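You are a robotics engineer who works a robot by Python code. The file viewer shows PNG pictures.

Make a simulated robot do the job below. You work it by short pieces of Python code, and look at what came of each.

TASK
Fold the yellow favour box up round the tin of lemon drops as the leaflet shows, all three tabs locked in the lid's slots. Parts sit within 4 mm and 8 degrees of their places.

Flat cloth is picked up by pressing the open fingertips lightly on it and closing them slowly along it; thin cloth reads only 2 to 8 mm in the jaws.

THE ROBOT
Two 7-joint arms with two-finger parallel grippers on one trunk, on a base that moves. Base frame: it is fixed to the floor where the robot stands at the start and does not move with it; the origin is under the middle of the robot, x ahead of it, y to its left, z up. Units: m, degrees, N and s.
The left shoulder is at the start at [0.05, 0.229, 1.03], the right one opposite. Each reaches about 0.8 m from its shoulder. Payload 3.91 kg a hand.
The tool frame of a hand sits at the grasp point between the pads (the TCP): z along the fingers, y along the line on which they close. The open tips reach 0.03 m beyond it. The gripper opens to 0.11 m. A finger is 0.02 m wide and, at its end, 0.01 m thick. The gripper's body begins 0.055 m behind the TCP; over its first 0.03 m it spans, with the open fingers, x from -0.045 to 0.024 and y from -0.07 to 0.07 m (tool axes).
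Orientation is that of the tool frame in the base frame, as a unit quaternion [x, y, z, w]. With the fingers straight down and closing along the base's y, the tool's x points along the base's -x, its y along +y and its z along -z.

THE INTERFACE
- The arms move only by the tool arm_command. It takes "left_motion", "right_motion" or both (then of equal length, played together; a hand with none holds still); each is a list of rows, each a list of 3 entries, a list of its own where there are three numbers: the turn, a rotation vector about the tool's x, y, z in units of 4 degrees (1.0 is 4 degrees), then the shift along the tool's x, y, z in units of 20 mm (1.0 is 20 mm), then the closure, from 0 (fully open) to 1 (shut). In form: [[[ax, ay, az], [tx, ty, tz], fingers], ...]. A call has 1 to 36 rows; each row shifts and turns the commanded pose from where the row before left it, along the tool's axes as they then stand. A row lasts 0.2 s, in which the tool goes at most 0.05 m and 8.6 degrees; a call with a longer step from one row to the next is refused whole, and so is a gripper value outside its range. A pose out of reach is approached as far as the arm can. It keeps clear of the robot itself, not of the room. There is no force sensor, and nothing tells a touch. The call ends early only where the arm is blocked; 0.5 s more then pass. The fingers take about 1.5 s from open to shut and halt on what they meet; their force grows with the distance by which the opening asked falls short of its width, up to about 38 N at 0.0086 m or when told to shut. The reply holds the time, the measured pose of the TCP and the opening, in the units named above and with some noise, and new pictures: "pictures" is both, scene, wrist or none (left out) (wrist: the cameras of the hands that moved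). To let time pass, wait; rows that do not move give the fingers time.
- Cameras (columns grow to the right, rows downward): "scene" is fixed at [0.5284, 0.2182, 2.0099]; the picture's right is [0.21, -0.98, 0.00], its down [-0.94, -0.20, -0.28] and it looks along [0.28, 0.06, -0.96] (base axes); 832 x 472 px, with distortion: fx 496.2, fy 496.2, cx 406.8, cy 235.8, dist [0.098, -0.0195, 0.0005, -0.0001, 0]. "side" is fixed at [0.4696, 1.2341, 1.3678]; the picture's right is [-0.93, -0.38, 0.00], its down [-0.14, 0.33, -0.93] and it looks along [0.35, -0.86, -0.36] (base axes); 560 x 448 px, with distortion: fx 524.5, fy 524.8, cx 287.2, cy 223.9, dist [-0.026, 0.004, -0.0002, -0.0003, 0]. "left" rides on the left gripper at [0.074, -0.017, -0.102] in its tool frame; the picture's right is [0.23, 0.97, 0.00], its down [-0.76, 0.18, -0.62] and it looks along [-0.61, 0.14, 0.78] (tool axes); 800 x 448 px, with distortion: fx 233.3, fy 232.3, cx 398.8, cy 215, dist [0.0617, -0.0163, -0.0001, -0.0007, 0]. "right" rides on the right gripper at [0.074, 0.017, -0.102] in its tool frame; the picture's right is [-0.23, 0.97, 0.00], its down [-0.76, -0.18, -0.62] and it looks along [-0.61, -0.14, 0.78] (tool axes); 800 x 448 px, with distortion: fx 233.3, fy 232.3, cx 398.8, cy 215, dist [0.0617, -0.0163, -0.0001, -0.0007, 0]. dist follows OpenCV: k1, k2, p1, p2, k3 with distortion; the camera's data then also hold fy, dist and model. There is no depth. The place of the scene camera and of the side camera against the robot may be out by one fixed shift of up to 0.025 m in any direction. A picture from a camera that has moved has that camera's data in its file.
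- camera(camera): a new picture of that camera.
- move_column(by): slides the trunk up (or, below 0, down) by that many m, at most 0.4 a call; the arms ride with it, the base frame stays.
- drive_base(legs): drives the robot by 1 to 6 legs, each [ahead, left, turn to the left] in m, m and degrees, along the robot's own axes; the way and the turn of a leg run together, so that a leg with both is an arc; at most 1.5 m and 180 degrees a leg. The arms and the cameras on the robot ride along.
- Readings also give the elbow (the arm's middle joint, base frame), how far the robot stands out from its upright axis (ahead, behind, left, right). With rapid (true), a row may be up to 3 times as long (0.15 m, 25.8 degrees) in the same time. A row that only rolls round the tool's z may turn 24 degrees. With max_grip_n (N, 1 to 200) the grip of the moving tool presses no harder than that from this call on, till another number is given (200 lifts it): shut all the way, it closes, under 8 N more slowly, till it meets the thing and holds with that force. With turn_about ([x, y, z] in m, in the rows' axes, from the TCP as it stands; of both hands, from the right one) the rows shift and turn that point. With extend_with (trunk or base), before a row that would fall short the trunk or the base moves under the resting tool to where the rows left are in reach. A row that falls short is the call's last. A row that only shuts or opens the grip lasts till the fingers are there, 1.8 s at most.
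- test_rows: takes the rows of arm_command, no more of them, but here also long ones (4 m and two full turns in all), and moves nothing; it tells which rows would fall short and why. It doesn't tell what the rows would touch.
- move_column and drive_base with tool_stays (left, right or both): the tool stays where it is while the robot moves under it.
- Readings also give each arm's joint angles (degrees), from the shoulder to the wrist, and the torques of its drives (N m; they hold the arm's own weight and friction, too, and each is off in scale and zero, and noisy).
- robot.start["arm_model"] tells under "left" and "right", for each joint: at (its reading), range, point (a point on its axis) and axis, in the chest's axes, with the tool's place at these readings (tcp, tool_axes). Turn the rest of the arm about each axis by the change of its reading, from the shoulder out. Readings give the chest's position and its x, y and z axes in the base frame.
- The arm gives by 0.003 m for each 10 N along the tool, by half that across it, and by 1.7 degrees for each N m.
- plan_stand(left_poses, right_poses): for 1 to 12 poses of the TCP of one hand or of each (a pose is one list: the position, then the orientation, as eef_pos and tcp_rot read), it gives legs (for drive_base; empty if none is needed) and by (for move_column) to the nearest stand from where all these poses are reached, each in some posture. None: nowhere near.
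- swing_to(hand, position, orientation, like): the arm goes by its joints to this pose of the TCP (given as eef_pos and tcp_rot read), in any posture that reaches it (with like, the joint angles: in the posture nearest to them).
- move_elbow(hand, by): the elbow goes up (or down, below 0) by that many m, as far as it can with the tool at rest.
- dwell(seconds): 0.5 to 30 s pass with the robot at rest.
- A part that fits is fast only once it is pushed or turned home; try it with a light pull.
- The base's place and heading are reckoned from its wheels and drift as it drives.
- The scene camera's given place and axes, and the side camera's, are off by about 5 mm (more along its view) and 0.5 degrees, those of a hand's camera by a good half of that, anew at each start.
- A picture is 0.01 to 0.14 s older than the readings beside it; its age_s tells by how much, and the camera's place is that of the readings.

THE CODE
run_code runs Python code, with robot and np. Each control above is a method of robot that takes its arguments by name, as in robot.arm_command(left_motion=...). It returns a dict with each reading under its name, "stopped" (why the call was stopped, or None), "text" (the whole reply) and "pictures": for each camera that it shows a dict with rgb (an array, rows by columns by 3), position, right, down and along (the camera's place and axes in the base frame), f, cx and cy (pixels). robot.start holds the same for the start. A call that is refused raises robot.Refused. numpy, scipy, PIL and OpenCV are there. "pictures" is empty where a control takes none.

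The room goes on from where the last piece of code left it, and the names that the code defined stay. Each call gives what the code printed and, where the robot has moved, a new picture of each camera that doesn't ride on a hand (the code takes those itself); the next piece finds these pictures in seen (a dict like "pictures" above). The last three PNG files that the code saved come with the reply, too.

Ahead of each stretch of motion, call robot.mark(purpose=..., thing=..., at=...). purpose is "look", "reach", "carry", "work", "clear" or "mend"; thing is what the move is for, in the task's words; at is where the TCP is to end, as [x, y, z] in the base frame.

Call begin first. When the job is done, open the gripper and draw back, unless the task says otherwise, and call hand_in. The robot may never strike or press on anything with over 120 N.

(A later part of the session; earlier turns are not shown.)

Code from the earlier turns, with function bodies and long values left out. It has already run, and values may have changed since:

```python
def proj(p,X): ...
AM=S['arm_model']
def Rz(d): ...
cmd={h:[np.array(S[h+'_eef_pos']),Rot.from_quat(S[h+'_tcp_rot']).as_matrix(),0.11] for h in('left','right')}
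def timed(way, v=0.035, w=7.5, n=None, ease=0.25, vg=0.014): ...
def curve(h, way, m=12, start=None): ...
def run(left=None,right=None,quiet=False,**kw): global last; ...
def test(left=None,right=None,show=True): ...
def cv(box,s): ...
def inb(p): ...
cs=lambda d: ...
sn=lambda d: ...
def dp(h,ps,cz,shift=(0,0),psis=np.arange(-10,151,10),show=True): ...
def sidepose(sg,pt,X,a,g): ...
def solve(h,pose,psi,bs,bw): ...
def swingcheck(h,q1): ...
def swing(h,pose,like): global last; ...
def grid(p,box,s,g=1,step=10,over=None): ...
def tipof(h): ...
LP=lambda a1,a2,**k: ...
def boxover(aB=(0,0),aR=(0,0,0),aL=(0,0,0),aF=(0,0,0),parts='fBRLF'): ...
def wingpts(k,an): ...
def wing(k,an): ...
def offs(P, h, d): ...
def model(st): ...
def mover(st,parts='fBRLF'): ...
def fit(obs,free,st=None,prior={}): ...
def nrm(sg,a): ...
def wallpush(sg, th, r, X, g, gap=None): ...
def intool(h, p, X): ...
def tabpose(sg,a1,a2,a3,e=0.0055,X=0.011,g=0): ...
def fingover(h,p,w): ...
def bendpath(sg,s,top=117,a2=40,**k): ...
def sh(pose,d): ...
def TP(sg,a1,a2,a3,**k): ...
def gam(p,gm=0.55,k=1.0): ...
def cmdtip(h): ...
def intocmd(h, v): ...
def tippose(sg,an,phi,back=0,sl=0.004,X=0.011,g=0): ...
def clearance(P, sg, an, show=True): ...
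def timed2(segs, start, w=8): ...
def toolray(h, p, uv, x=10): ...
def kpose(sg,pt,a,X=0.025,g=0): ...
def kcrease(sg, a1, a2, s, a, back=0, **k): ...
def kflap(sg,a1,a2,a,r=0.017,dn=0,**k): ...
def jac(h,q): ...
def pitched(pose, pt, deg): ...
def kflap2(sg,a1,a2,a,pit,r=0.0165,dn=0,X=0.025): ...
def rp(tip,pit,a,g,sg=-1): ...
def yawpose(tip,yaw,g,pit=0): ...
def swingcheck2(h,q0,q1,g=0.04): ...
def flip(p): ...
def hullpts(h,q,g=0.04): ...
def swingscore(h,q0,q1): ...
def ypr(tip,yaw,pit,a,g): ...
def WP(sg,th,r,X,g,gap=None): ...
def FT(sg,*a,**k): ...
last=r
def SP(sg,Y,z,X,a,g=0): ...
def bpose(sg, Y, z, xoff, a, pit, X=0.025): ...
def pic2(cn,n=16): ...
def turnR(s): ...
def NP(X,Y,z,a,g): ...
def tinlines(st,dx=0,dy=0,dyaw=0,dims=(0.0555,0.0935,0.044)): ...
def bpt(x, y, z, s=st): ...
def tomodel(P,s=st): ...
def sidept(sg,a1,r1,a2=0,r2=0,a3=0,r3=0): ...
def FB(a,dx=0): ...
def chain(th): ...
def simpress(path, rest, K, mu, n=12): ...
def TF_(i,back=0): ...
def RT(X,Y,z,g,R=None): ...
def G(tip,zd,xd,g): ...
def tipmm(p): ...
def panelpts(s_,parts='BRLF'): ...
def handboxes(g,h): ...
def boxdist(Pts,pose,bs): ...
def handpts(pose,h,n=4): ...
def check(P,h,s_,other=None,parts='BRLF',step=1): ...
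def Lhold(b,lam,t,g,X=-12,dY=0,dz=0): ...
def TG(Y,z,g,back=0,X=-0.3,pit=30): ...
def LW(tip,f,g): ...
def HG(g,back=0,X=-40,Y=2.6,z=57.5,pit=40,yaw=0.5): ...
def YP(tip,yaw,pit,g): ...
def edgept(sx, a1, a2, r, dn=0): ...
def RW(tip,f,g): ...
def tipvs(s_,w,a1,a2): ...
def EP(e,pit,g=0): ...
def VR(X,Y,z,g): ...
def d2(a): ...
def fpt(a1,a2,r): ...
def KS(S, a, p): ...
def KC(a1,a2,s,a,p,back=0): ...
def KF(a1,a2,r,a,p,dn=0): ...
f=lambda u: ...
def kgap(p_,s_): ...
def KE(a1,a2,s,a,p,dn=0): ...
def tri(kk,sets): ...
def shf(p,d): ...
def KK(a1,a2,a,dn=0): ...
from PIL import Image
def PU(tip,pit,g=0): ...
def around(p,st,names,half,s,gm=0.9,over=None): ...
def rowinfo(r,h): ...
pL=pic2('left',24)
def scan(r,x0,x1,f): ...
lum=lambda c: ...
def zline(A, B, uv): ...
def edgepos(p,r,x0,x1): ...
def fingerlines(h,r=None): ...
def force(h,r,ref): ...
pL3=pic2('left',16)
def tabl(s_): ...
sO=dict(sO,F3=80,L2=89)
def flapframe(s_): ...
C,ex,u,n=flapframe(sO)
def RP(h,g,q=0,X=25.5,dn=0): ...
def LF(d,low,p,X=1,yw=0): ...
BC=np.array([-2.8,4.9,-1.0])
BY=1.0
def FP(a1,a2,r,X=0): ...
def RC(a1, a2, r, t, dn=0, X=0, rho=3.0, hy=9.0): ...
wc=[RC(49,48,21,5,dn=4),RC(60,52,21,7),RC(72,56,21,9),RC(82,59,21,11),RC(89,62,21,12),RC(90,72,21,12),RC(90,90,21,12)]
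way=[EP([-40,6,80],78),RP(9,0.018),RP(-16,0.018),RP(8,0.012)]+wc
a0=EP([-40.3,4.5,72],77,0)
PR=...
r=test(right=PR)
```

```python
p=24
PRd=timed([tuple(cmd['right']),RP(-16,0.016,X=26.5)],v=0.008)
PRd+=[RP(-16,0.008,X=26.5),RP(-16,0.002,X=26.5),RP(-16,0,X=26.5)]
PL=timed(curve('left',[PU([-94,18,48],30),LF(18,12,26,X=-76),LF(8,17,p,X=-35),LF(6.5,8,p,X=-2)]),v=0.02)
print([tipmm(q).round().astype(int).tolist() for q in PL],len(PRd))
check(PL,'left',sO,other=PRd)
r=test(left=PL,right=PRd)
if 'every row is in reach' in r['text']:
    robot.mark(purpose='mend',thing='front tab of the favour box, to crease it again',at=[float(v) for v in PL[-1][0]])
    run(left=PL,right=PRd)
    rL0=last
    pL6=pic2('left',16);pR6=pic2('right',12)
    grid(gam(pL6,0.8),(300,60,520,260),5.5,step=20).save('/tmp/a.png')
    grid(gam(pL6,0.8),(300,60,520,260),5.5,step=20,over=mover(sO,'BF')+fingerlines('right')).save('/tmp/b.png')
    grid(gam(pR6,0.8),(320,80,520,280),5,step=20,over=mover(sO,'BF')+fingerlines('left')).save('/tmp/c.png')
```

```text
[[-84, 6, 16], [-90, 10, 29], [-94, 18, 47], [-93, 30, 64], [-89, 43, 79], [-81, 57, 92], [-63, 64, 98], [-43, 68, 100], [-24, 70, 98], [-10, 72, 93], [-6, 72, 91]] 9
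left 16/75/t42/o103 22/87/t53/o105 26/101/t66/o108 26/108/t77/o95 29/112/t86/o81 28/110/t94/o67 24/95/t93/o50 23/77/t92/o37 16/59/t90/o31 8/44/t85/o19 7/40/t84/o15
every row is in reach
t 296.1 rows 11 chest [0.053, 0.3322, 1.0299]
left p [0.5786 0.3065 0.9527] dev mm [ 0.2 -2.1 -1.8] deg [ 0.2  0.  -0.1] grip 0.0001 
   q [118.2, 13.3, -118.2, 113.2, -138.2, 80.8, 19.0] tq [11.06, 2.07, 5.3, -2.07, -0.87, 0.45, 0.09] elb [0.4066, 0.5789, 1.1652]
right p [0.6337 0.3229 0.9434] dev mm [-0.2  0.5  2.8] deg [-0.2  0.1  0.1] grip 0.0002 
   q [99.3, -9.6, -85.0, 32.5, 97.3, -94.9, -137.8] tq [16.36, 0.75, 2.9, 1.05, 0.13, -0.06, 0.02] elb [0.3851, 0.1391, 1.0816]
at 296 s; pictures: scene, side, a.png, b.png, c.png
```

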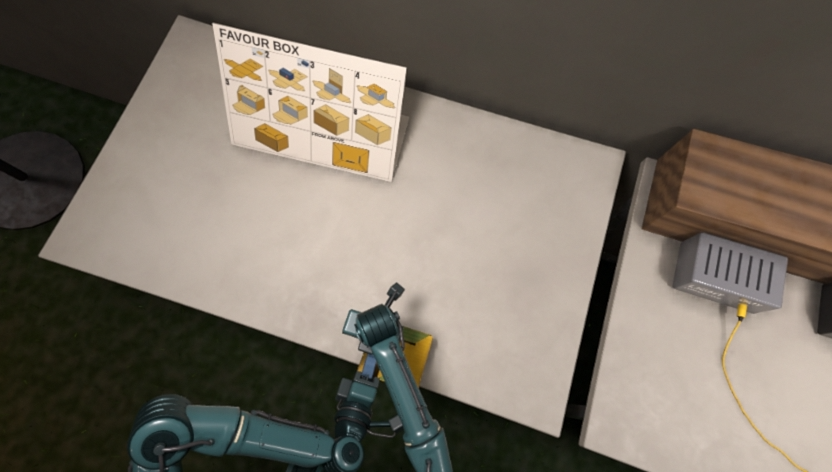

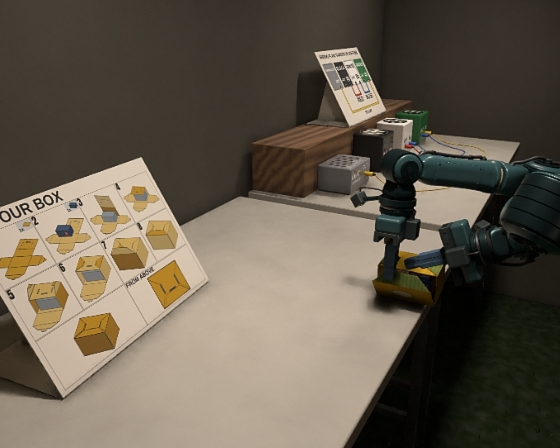

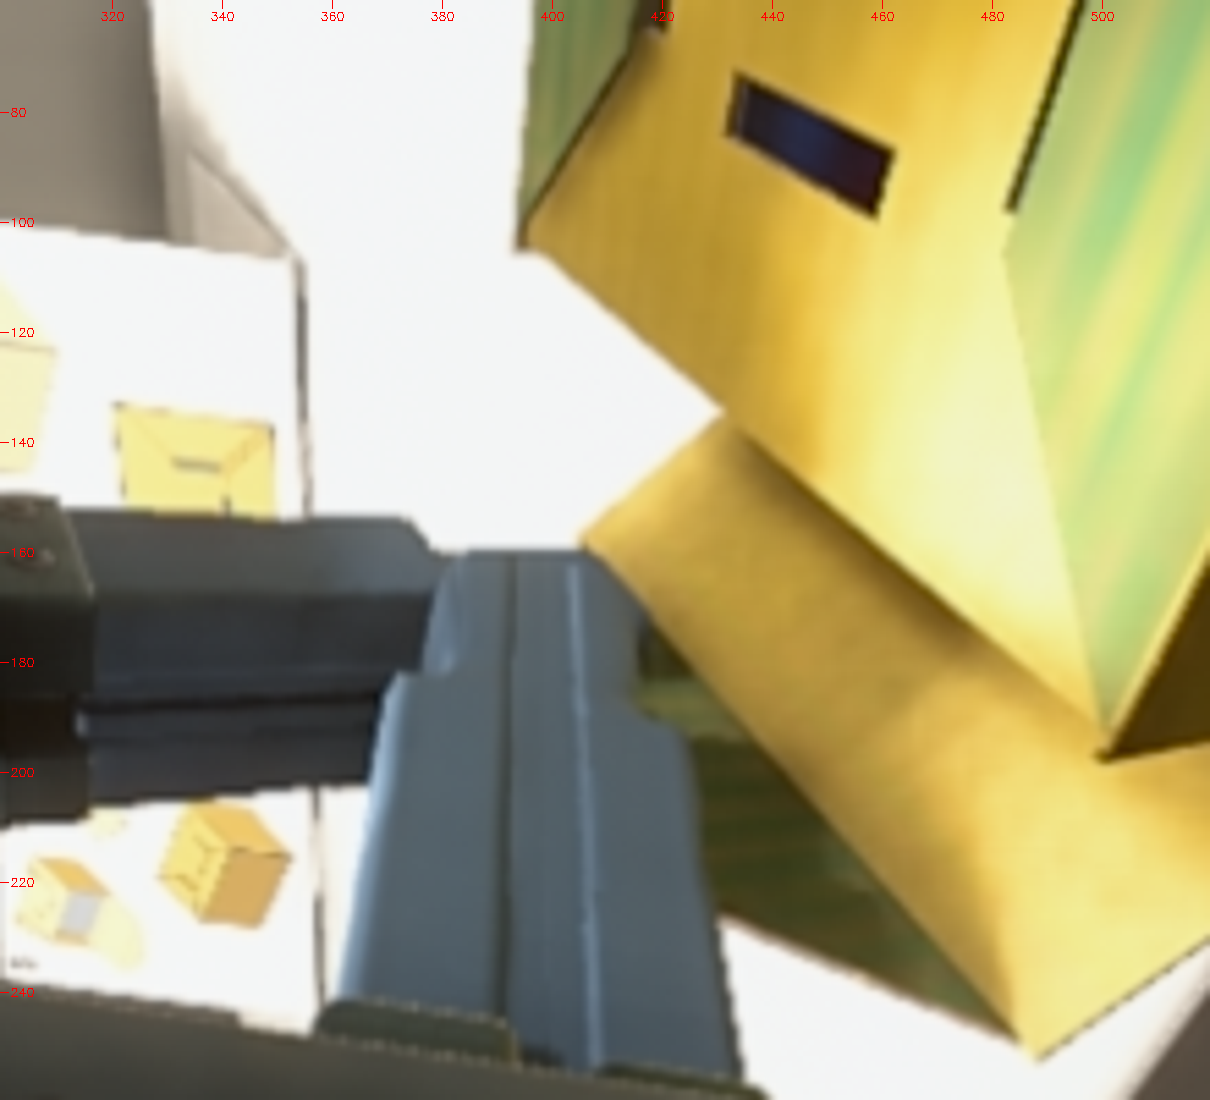

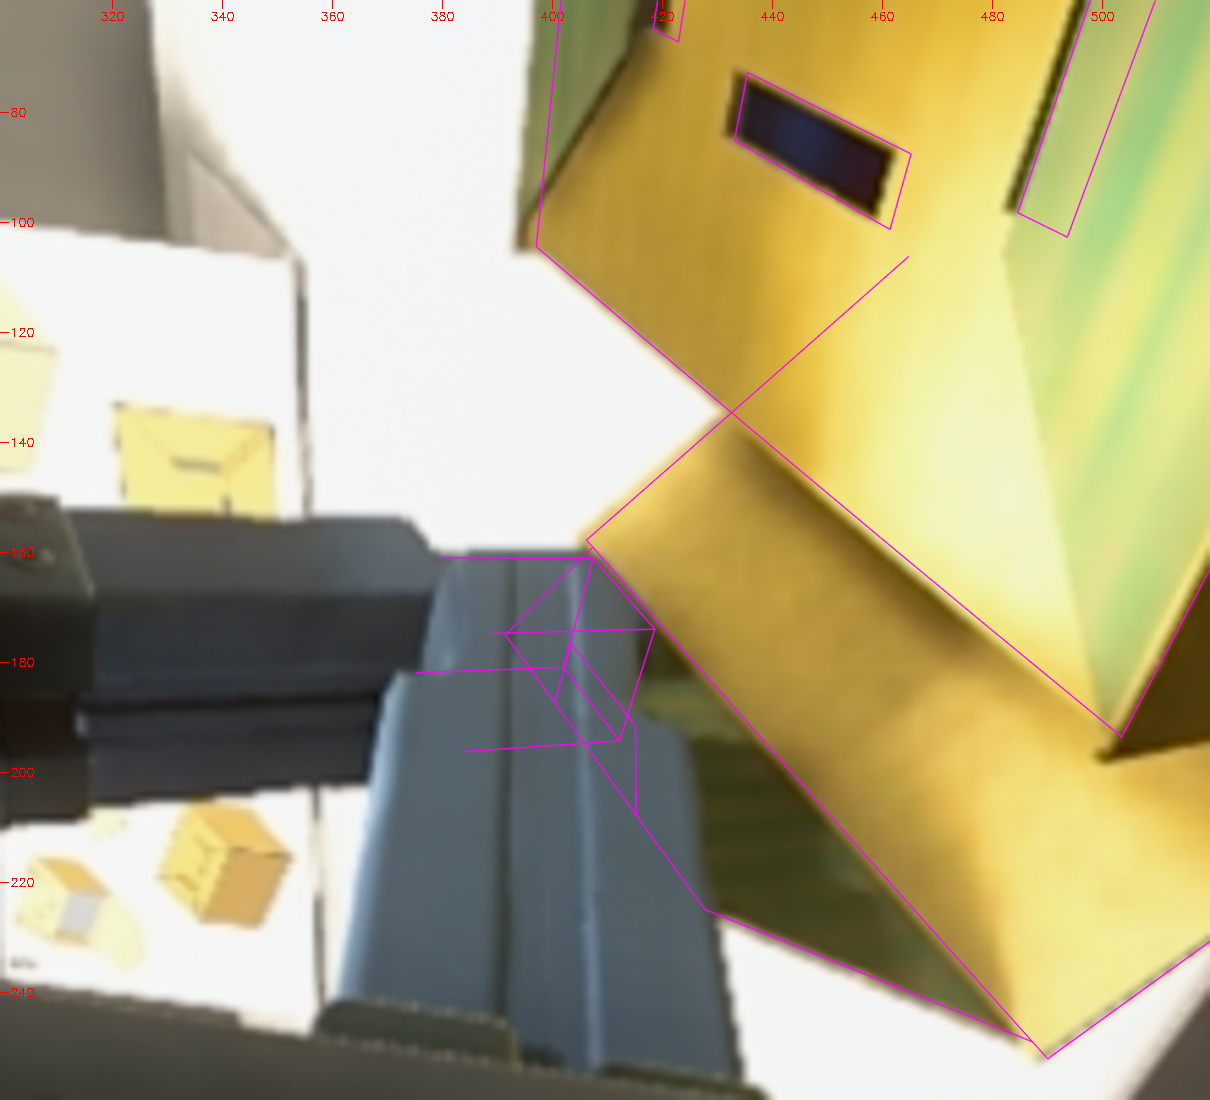

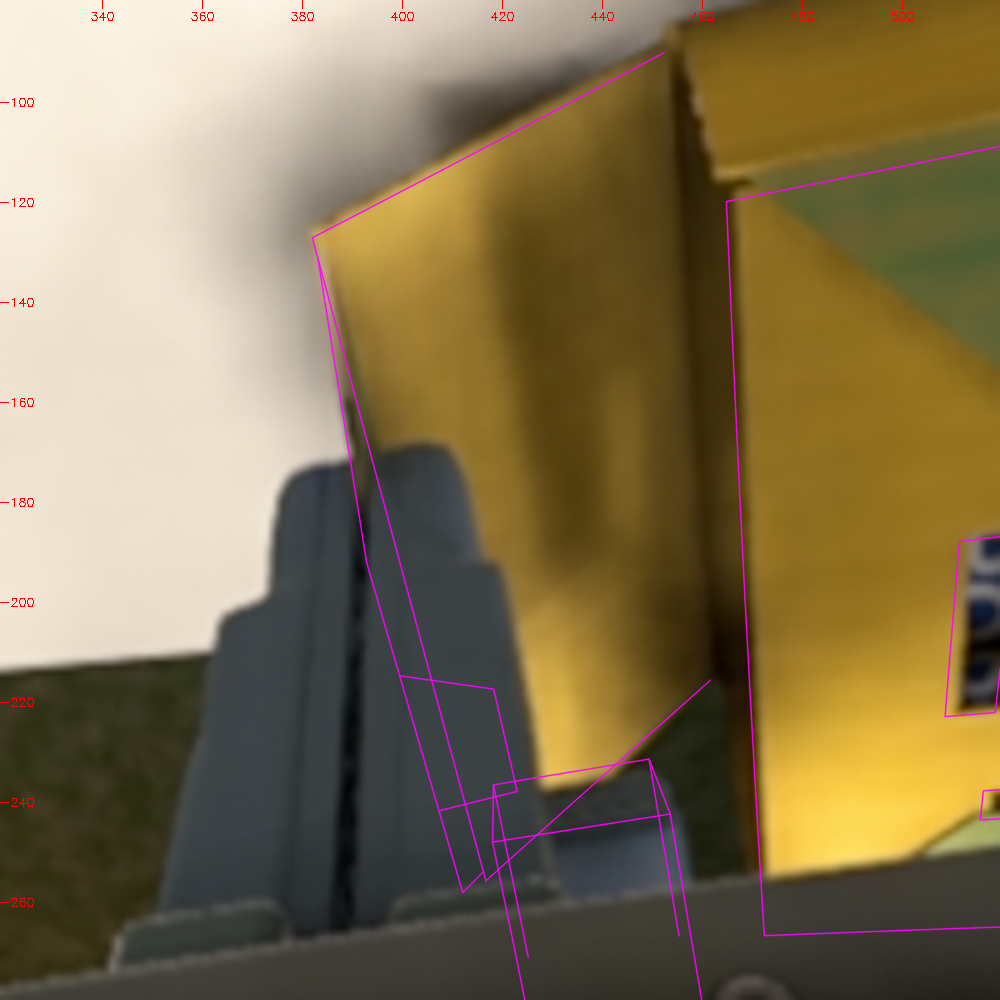

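```python
def dmeas(r=None):
    t,R=rowinfo(r or last,'left');v=t-C;return 'd',round(v@n-10,1),'low',round(v@u-(6*cs(p)-2*sn(p)+4),1),'X',round(v@ex,1)
print(dmeas())
P=timed2([([LF(4.8,3,p,X=-1),LF(4.5,-6,p,X=-1),LF(3.2,-12.5,p,X=-1)],0.004),([LF(0.8,-17.5,p,X=-1)],0.0025)],tuple(cmd['left']))
check(P,'left',sO,other=[tuple(cmd['right'])],parts='BRL')
r=test(left=P)
if 'every row is in reach' in r['text']:
    robot.mark(purpose='mend',thing='front tab of the favour box, creased again',at=[float(v) for v in P[-1][0]])
    run(left=P)
    print(dmeas(),'F left',force('left',last,rL0),'F right',force('right',last,rL0))
    pL7=pic2('left',12);pS=pic2('side',12);pC=pic2('scene',12)
    grid(gam(pL7,0.7),(340,130,500,270),7,step=20,over=mover(dict(sO,F3=165),'F')).save('/tmp/a.png')
    grid(gam(pS,0.6),(365,235,455,305),12).save('/tmp/b.png')
```

```text
('d', np.float64(8.8), 'low', np.float64(6.5), 'X', np.float64(-1.7))
left 23/39/t83/o14 22/37/t79/o14 21/35/t75/o14 20/34/t71/o14 20/32/t68/o14 21/31/t64/o14 22/30/t62/o14 23/29/t60/o14 23/29/t59/o14
every row is in reach
t 298.0 rows 9 chest [0.053, 0.3322, 1.0303]
left p [0.5802 0.3171 0.9287] dev mm [ 0.  -0.3 -1.2] deg [ 0.2 -0.1 -0.2] grip 0.0001 
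   q [116.2, 13.7, -121.1, 114.2, -141.8, 80.6, 21.9] tq [10.85, 2.4, 4.95, -1.83, -0.6, 0.62, 0.07] elb [0.4076, 0.5825, 1.1561]
('d', np.float64(1.3), 'low', np.float64(-18.6), 'X', np.float64(-0.9)) F left [ 1.1 -1.2  0.3] F right [-0.2  0.4 -0.1]
at 298 s; pictures: scene, side, a.png, b.png
```

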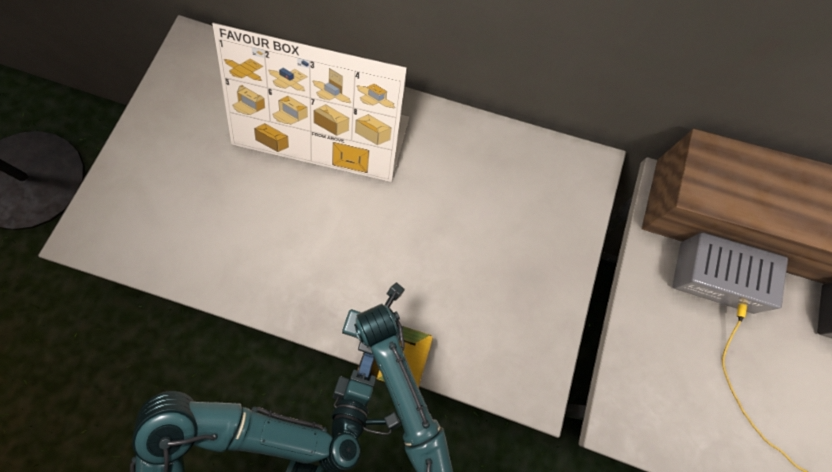

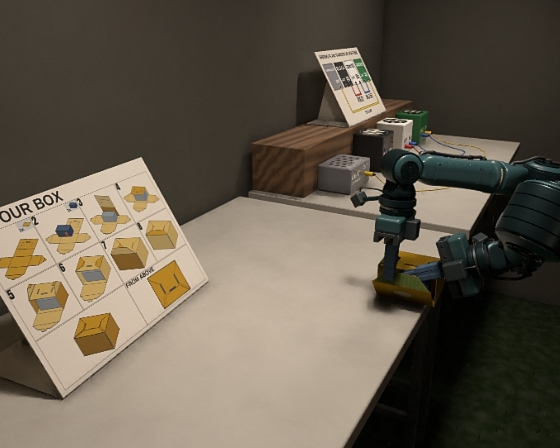

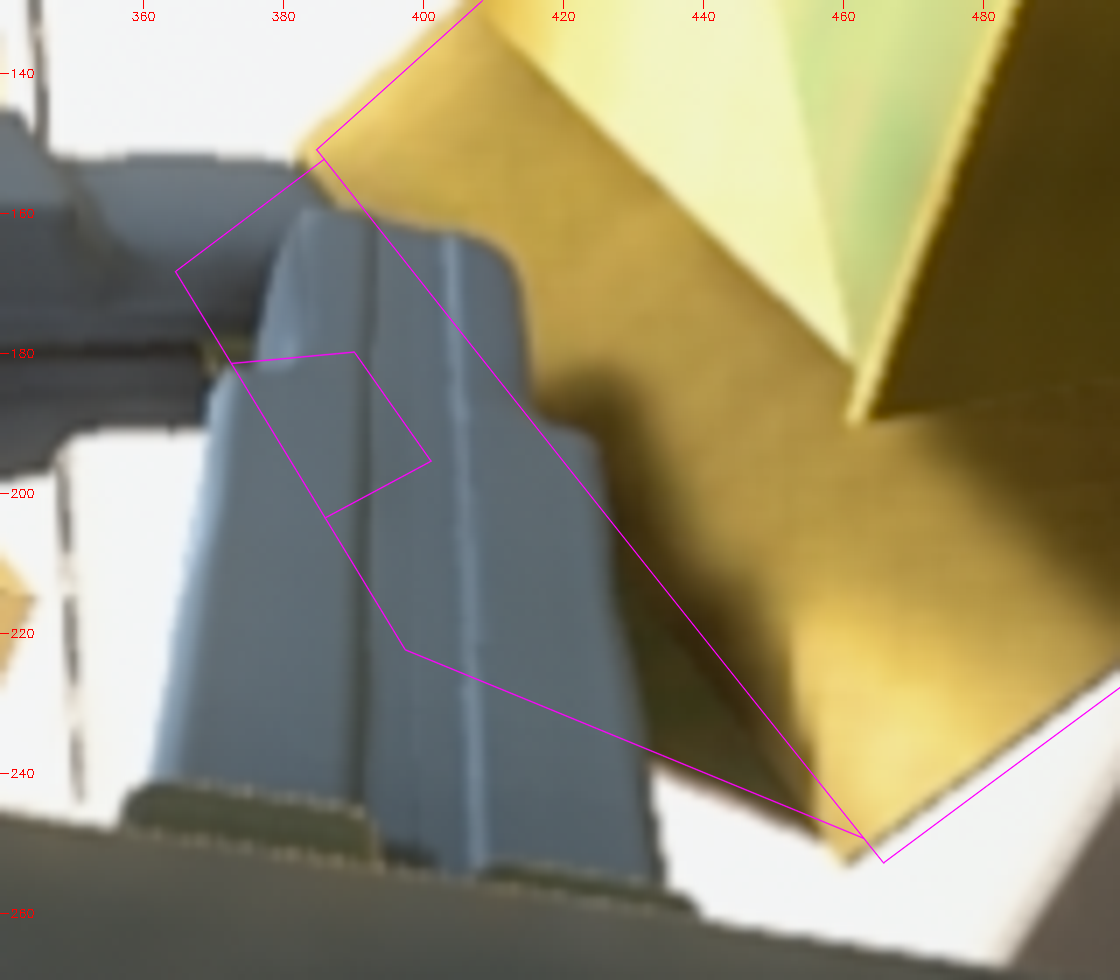

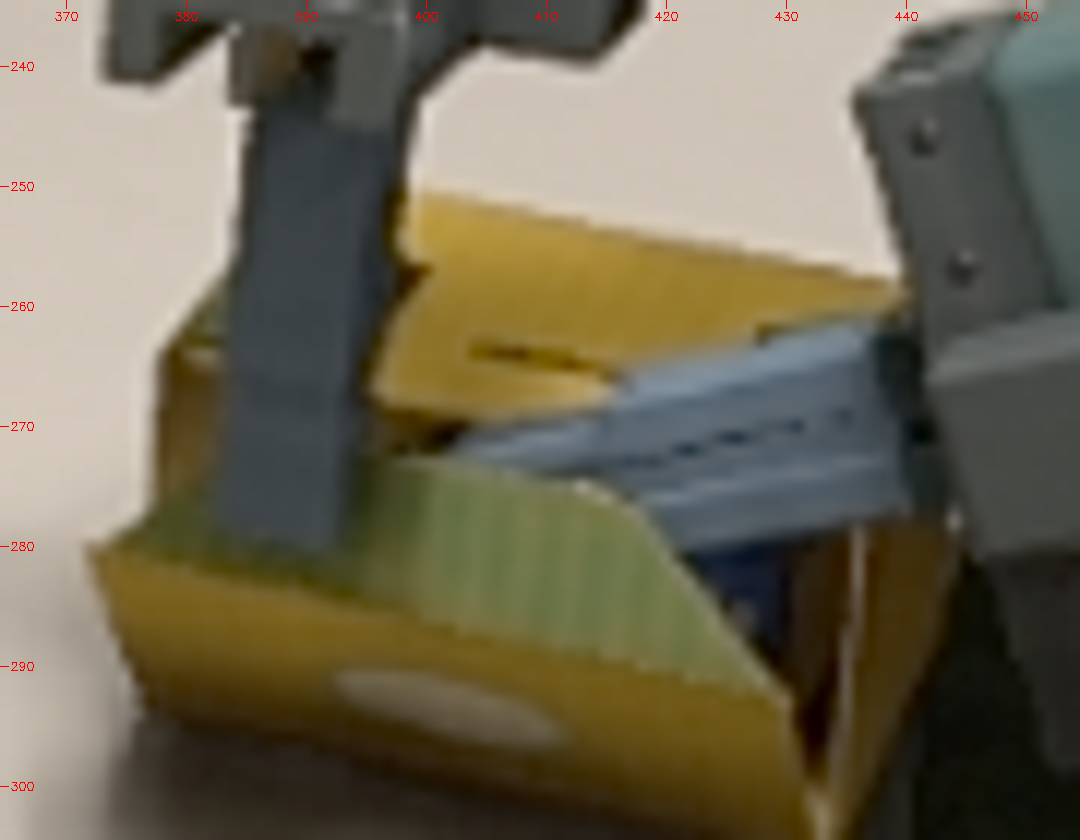

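```python
P=timed2([([LF(8,-17.5,p,X=-1),LF(14,-15,p,X=-5)],0.005),([LF(16,0,p,X=-28),LF(18,12,p+1,X=-56)],0.014)],tuple(cmd['left']))
check(P,'left',dict(sO,F3=90),other=[tuple(cmd['right'])])
r=test(left=P)
if 'every row is in reach' in r['text']:
    robot.mark(purpose='clear',thing='front tab of the favour box',at=[float(v) for v in P[-1][0]])
    run(left=P)
    pL8=pic2('left',24)
    uv=proj(pL8,[model(sO)['Fb+']])[0].round().astype(int);print(uv)
    box=(int(uv[0])-40,int(uv[1])-50,int(uv[0])+40,int(uv[1])+40)
    Image.fromarray(np.hstack([np.array(grid(gam(pL8,0.6),box,9,step=10,over=o)) for o in(None,mover(dict(sO,F3=90),'F'))])).save('/tmp/a.png');print(box)
    grid(gam(pL8,0.8),(300,60,520,260),5.5,step=20,over=mover(dict(sO,F3=90),'BF')).save('/tmp/b.png')
```

```text
left 0/29/t59/o14 0/28/t58/o14 0/29/t59/o15 3/33/t60/o19 9/47/t68/o30 11/61/t75/o42 16/75/t81/o47 18/86/t86/o49 18/90/t88/o50
every row is in reach
t 300.2 rows 9 chest [0.053, 0.3321, 1.0303]
left p [0.5231 0.3003 0.9568] dev mm [-0.7 -1.  -0.6] deg [-0.1 -0.   0.3] grip 0.0001 
   q [119.6, 10.8, -114.1, 120.9, -133.5, 89.3, 23.8] tq [10.28, 1.58, 5.4, -2.14, -0.82, 0.48, 0.04] elb [0.4011, 0.5652, 1.1767]
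[387 177]
(347, 127, 427, 217)
at 300 s; pictures: scene, side, a.png, b.png
```

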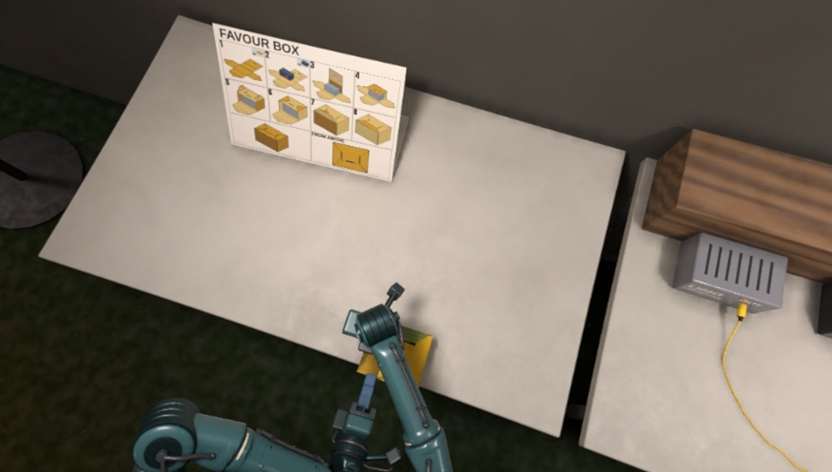

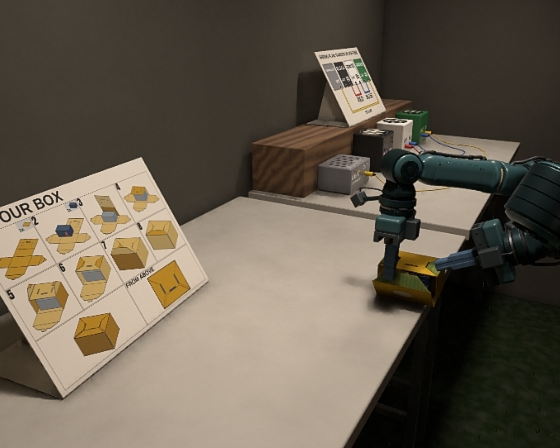

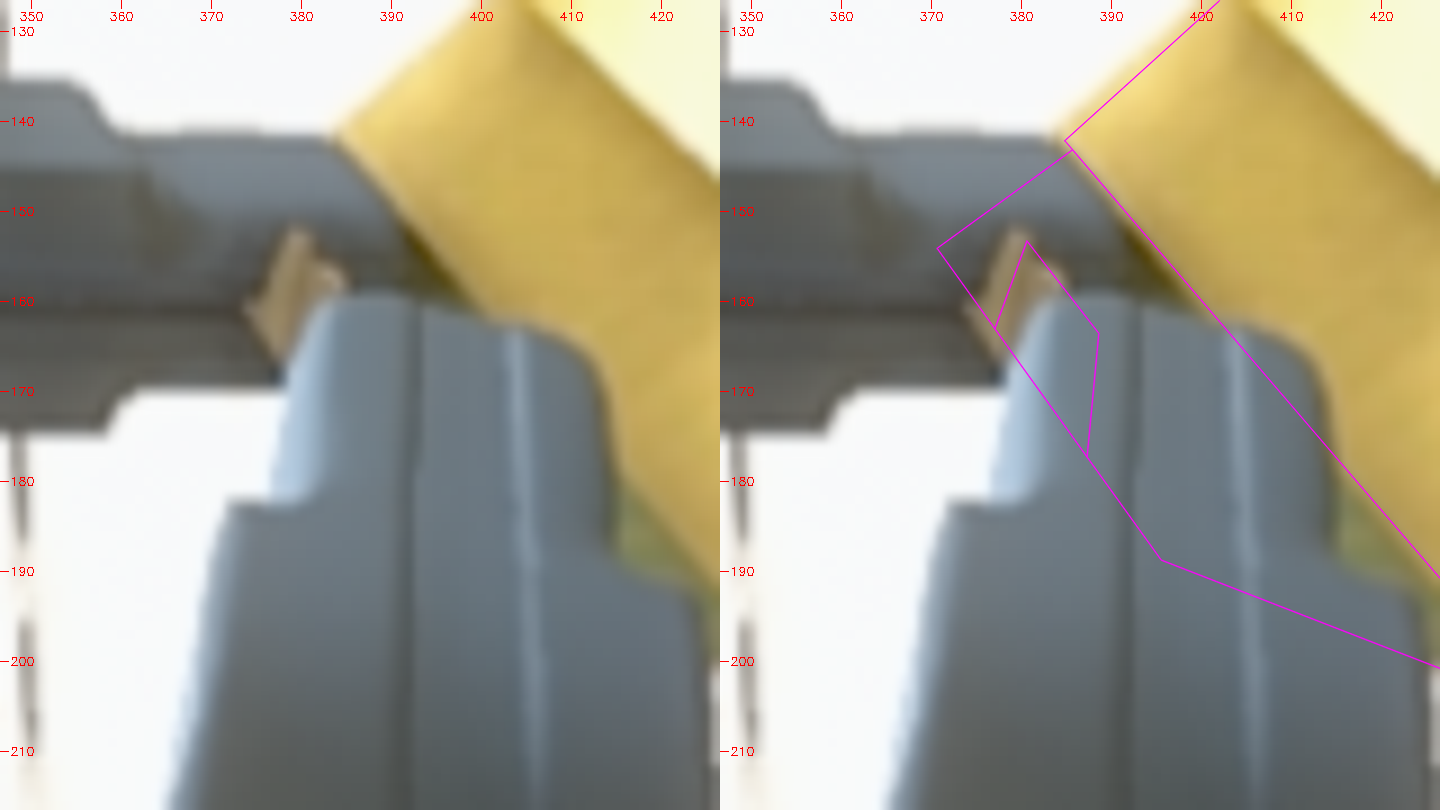

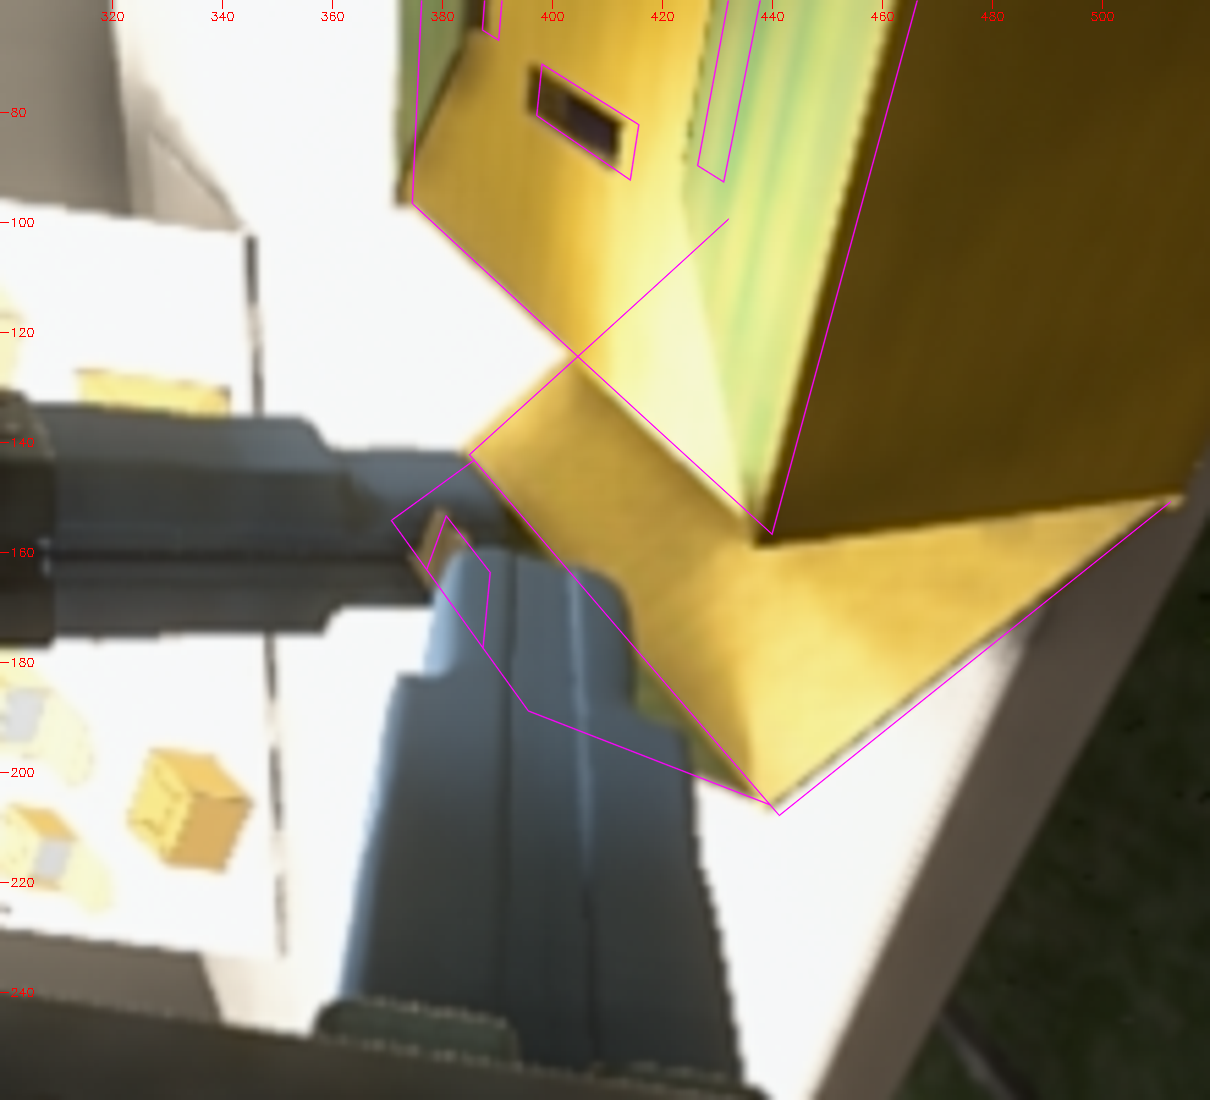

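```python
P0=[RP(-16,0.011,X=26.5)]
Wa=RP(-4,0.011,X=26.5);Wb=RP(8,0.004,X=23,dn=-3);Wc=RP(9,0.0,X=10,dn=-14);Wd=RC(49,48,27,5,dn=6,X=2);We=RC(49,48,21,5,dn=4)
PR=timed(curve('right',[Wa,Wb,Wc,Wd,We],start=P0[0]),v=0.009)
PL=timed(curve('left',[LF(22,6,26,X=-78),PU([-95,22,48],30),PU([-82,4.8,11.5],32)]),v=0.02)
print([(tipmm(q).round().astype(int).tolist(),round(q[2]*1000)) for q in PR])
s94=dict(sO,F3=94)
check(PR,'right',s94,other=PL);check(PL,'left',s94,other=PR)
r=test(left=PL,right=PR)
if 'every row is in reach' in r['text']:
    robot.mark(purpose='clear',thing='front flap of the favour box',at=[float(v) for v in P0[0][0]])
    run(right=P0)
    if last['right_grip_width']>0.007:
        robot.mark(purpose='reach',thing='front flap of the favour box, from outside',at=[float(v) for v in PR[-1][0]])
        run(left=PL,right=PR)
        rR0=last
        pL9=pic2('left',30);pR9=pic2('right',16)
        box=(235,170,305,245)
        Image.fromarray(np.hstack([np.array(grid(gam(pL9,0.7),box,10,step=5,over=o)) for o in(None,mover(s94,'F')+fingerlines('right'))])).save('/tmp/a.png')
        grid(gam(pR9,0.8),(360,50,560,270),6,step=10).save('/tmp/b.png')
        grid(gam(pR9,0.8),(360,50,560,270),6,step=10,over=mover(s94,'BF')).save('/tmp/c.png')
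```

```text
[([22, 92, 62], 11), ([22, 92, 68], 11), ([22, 91, 76], 10), ([20, 92, 84], 5), ([14, 97, 87], 2), ([7, 102, 87], 1), ([1, 106, 84], 0), ([-3, 106, 77], 0), ([-4, 106, 72], 0), ([-5, 105, 71], 0)]
right 5/69/t63/o55 5/74/t68/o71 4/82/t76/o93 7/90/t84/o107 9/92/t88/o102 10/92/t88/o94 8/88/t85/o86 6/82/t78/o79 5/77/t74/o76 4/76/t72/o75
left 18/94/t88/o55 23/105/t89/o71 28/110/t84/o93 27/108/t75/o107 27/100/t66/o102 22/86/t53/o94 16/75/t41/o86 14/71/t37/o79
every row is in reach
t 300.8 rows 1 chest [0.053, 0.3321, 1.0303]
right p [0.6337 0.3229 0.9433] dev mm [-0.2  0.5  2.7] deg [-0.2  0.1  0.1] grip 0.0113 
   q [99.3, -9.6, -85.1, 32.5, 97.3, -94.9, -137.8] tq [16.25, 1.03, 3.22, 1.17, 0.14, 0.05, 0.02] elb [0.3851, 0.1391, 1.0816]
t 303.1 rows 10 chest [0.0534, 0.3319, 1.033]
left p [0.4959 0.2511 0.8763] dev mm [-2.  -0.2 -2. ] deg [-0.2 -0.  -0.1] grip 0.0001 
   q [108.6, 2.0, -115.4, 115.4, -136.3, 87.7, 34.1] tq [11.04, 2.51, 5.56, -1.08, -0.69, 0.51, 0.08] elb [0.4206, 0.5171, 1.1247]
right p [0.6089 0.3386 0.9519] dev mm [0.3 0.2 1.4] deg [ 0.3 -0.1  0.1] grip 0.0 
   q [100.4, -7.1, -85.7, 43.0, 98.3, -95.5, -129.8] tq [15.84, 1.17, 3.9, 0.99, 0.09, 0.1, 0.03] elb [0.3818, 0.1274, 1.0905]
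at 303 s; pictures: scene, side, a.png, b.png, c.png
```

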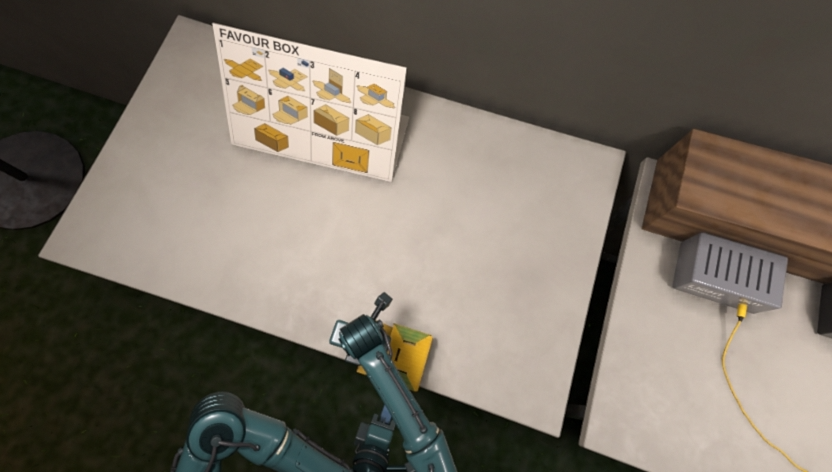

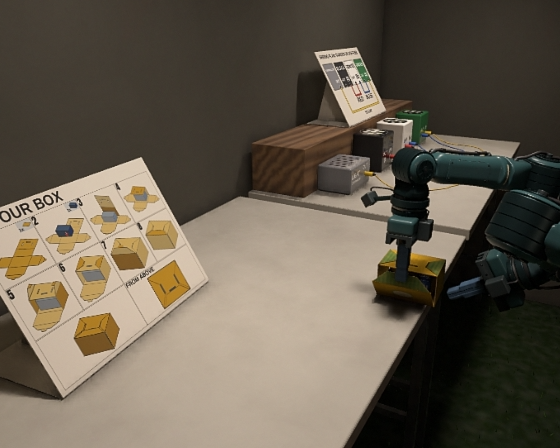

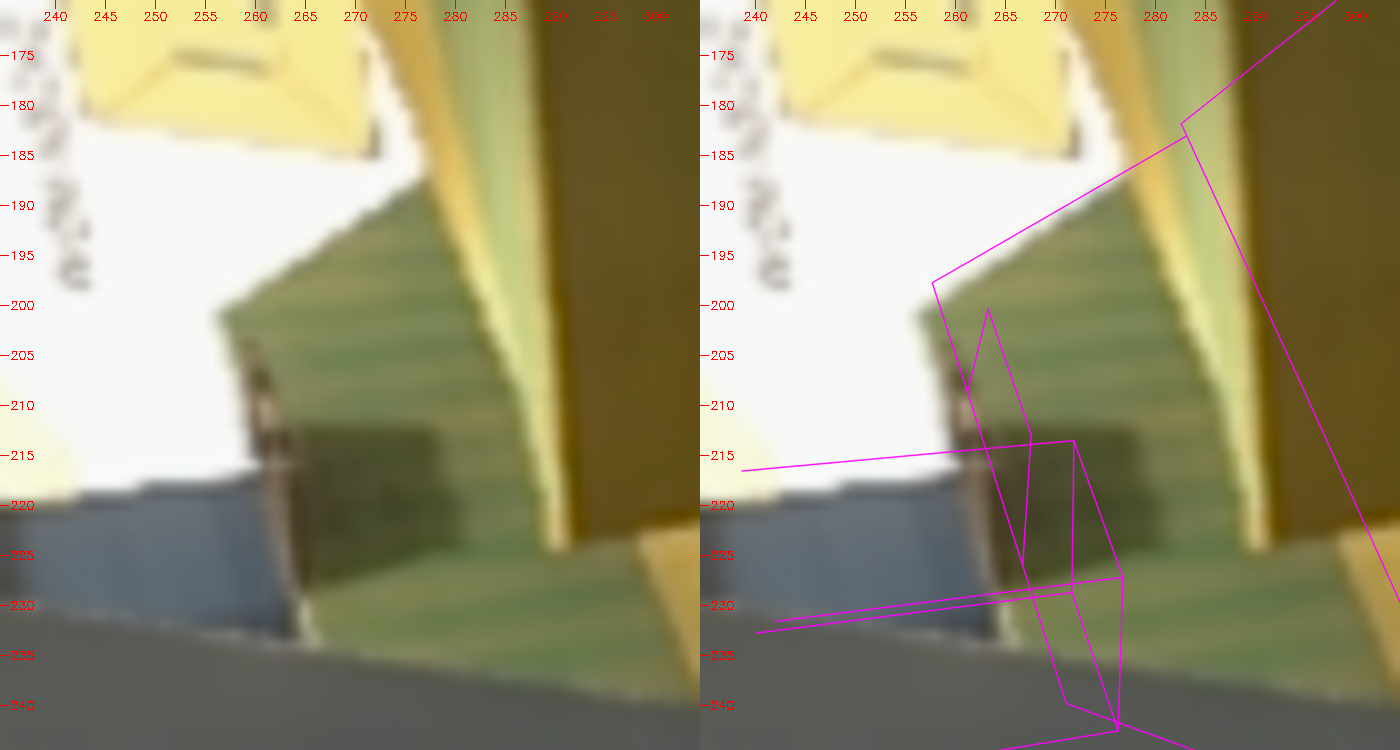

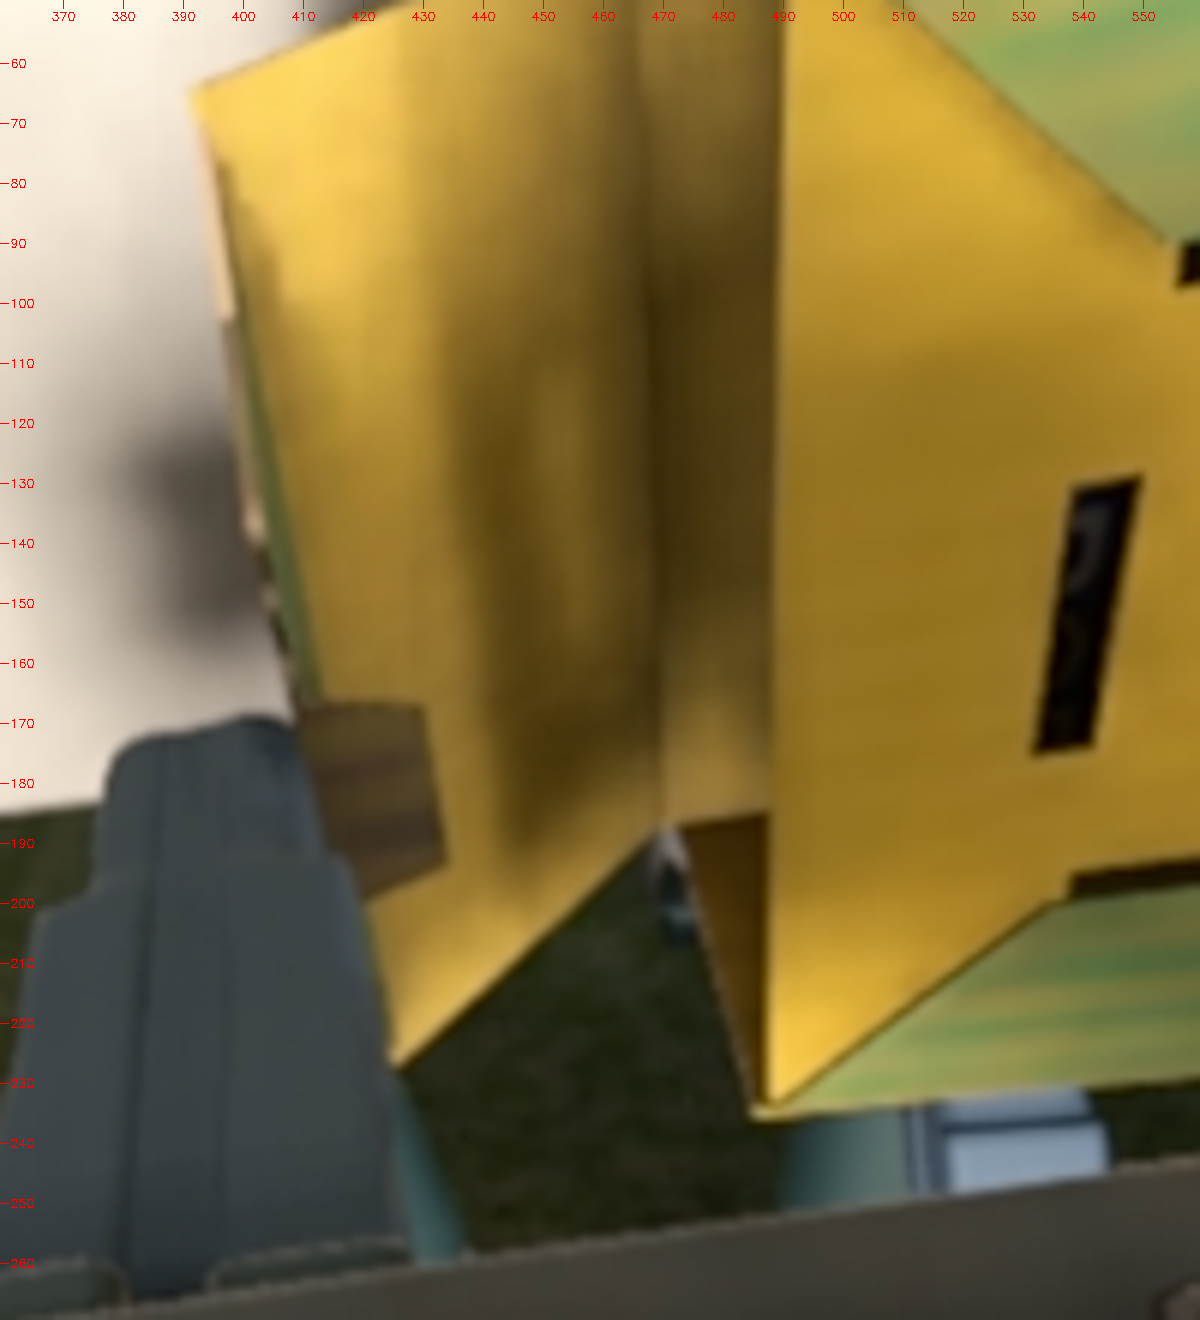

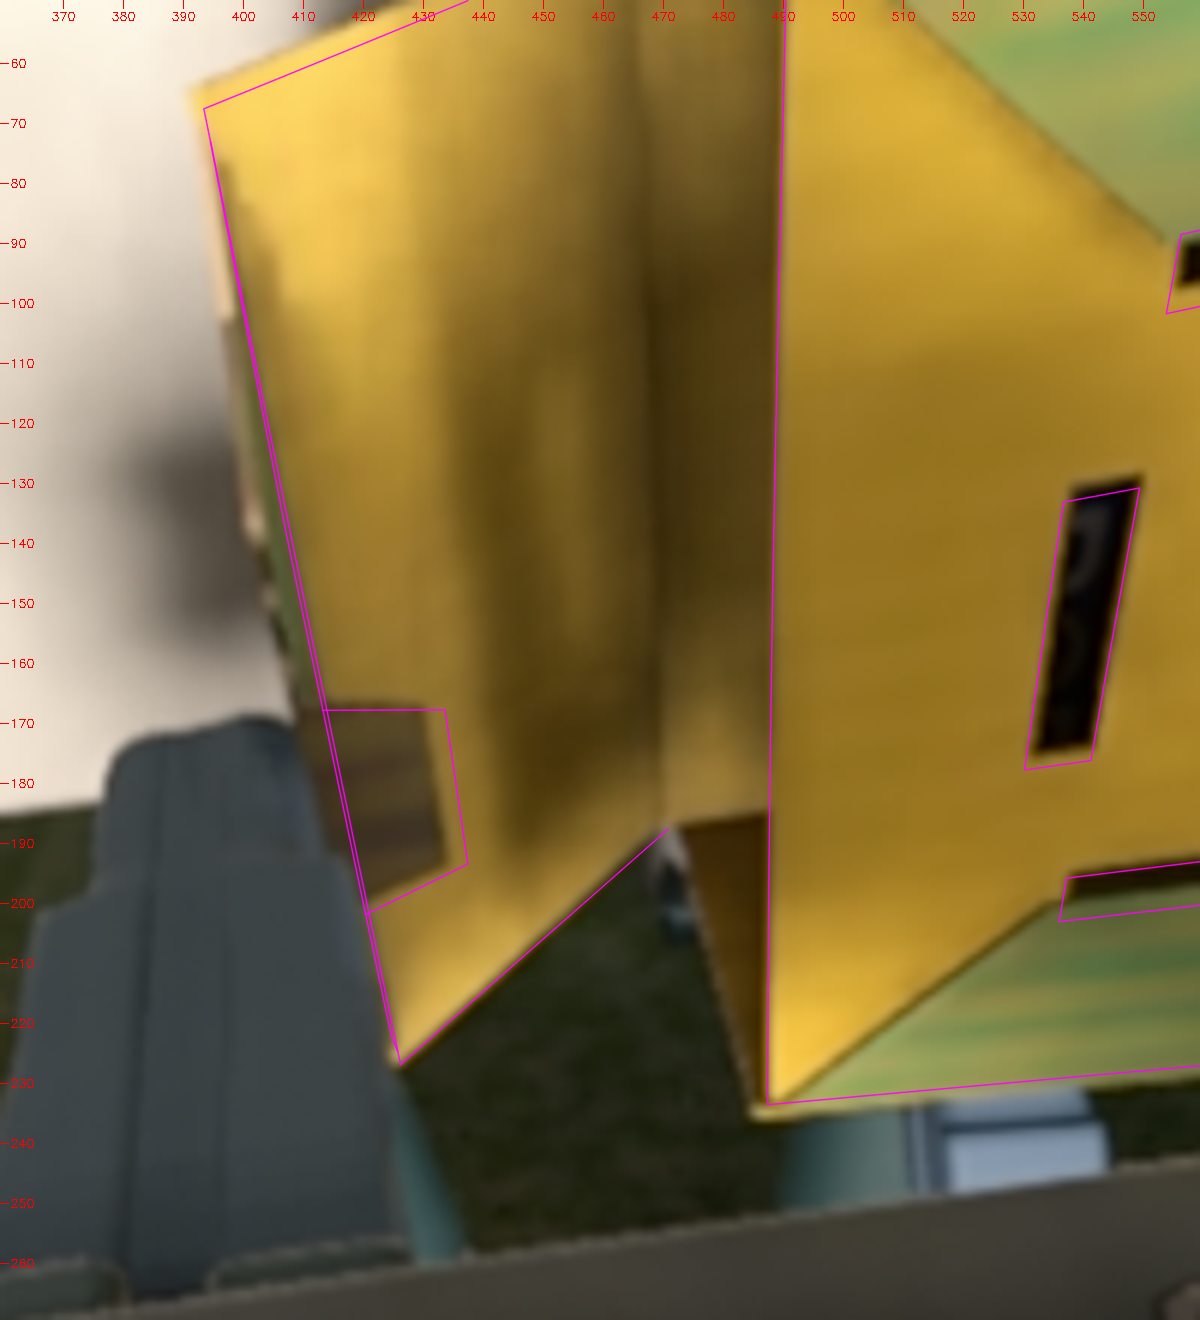

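```python
c=cv((360,50,560,270),6)
oR={'Fw-':c(190,92),'Fw+':c(396,1066),'Fb-':c(299,704),'Fb+':c(364,903),'Ft-':c(424,706),'Ft+':c(449,863),'Sf1r':c(1068,485),'Sf0r':c(1146,472),'Sf0l':c(1097,750),'Sf1l':c(1028,758),'Bel':c(768,1104),'Si1r':c(1172,292),'Si1l':c(1068,873),'Fh+':c(668,826)}
sR1=fit([(pR9,oR)],['x','y','z','yaw','F1','F2','b1'],dict(sO,F2=45,F3=91),prior={'z':(-0.7,1),'b1':(88.9,.5)})
oL={'Ff-':(256.6,200.8),'Fb+':(264.6,228.5),'Ft-':(259.9,203.8),'Ft+':(263.6,216),'Lw+':(290.3,224.3)}
sL1=fit([(pL9,oL)],['x','y','z','F2','F3'],dict(sR1),prior={'x':(-2.5,1.5),'y':(5,1.5),'z':(-0.5,1),'F2':(sR1['F2'],1)})
for a1,a2 in((89,60),(89,62),(89.5,64),(89.8,66),(90,68),(90,72),(90,80),(90,90)): print(a1,a2,*tipvs(dict(sR1,F3=91),'F',a1,a2))
def rgap(p_,s_,rho=3.0,hy=9.0):
    D=model(s_);T={kk:intool('right',p_,(D[kk+'+']+D[kk+'-'])/2) for kk in('Fw','Ff')};w=intool('right',p_,D['Fw+'])-intool('right',p_,D['Fw-']);w/=np.linalg.norm(w)
    d=(T['Ff']-T['Fw'])/27.5;n_=np.cross(d,w);e=np.array([0,hy-rho,30-rho])-T['Fw'];n_*=np.sign(e@n_);print('r',round(e@d,1),'gap',round(e@n_-0.7-rho,1))
rgap(pR9,sR1)
print('slot by cmd',intocmd('right',intool('right',pR9,model(sR1)['Sf'])).round(1),'hinge',intocmd('right',intool('right',pR9,(model(sR1)['Fh+']+model(sR1)['Fh-'])/2)).round(1))
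print('slot in plan',(inb(model(sO)['Sf'])*1000).round(1),FP(0,0,-66.6))
```

```text
rms 0.62 x=-0.9±0.3 y=5.3±0.4 z=0.1±0.5 yaw=91.3±0.1 F1=49.0±0.5 F2=46.5±1.0 b1=88.8±0.3
rms 0.51 x=-2.7±1.1 y=6.8±1.0 z=0.9±0.3 F2=46.7±0.8 F3=89.6±2.4
89 60 [-0.1  2.3  5.6] [-0.2  8.1 15.5]
89 62 [-0.   2.2  4.6] [-0.2  7.6 14.7]
89.5 64 [-0.   1.5  3.3] [-0.1  6.5 13.7]
89.8 66 [-0.   1.1  2.1] [-0.1  5.6 12.7]
90 68 [-0.   0.9  1. ] [-0.1  5.  11.7]
90 72 [-0.   1.  -1.1] [-0.1  4.3  9.9]
90 80 [-0.   1.6 -5.2] [-0.1  3.4  6.2]
90 90 [ -0.1   3.2 -10.1] [-0.1  3.   1.4]
r 20.9 gap 1.7
slot by cmd [-2.3 21.5 65.1] hinge [-3.2 51.6 -0.3]
slot in plan [-3. 20. 64.] [-3.5923 50.2931 -1.    ]
at 303 s; pictures: none, as the robot has not moved
```

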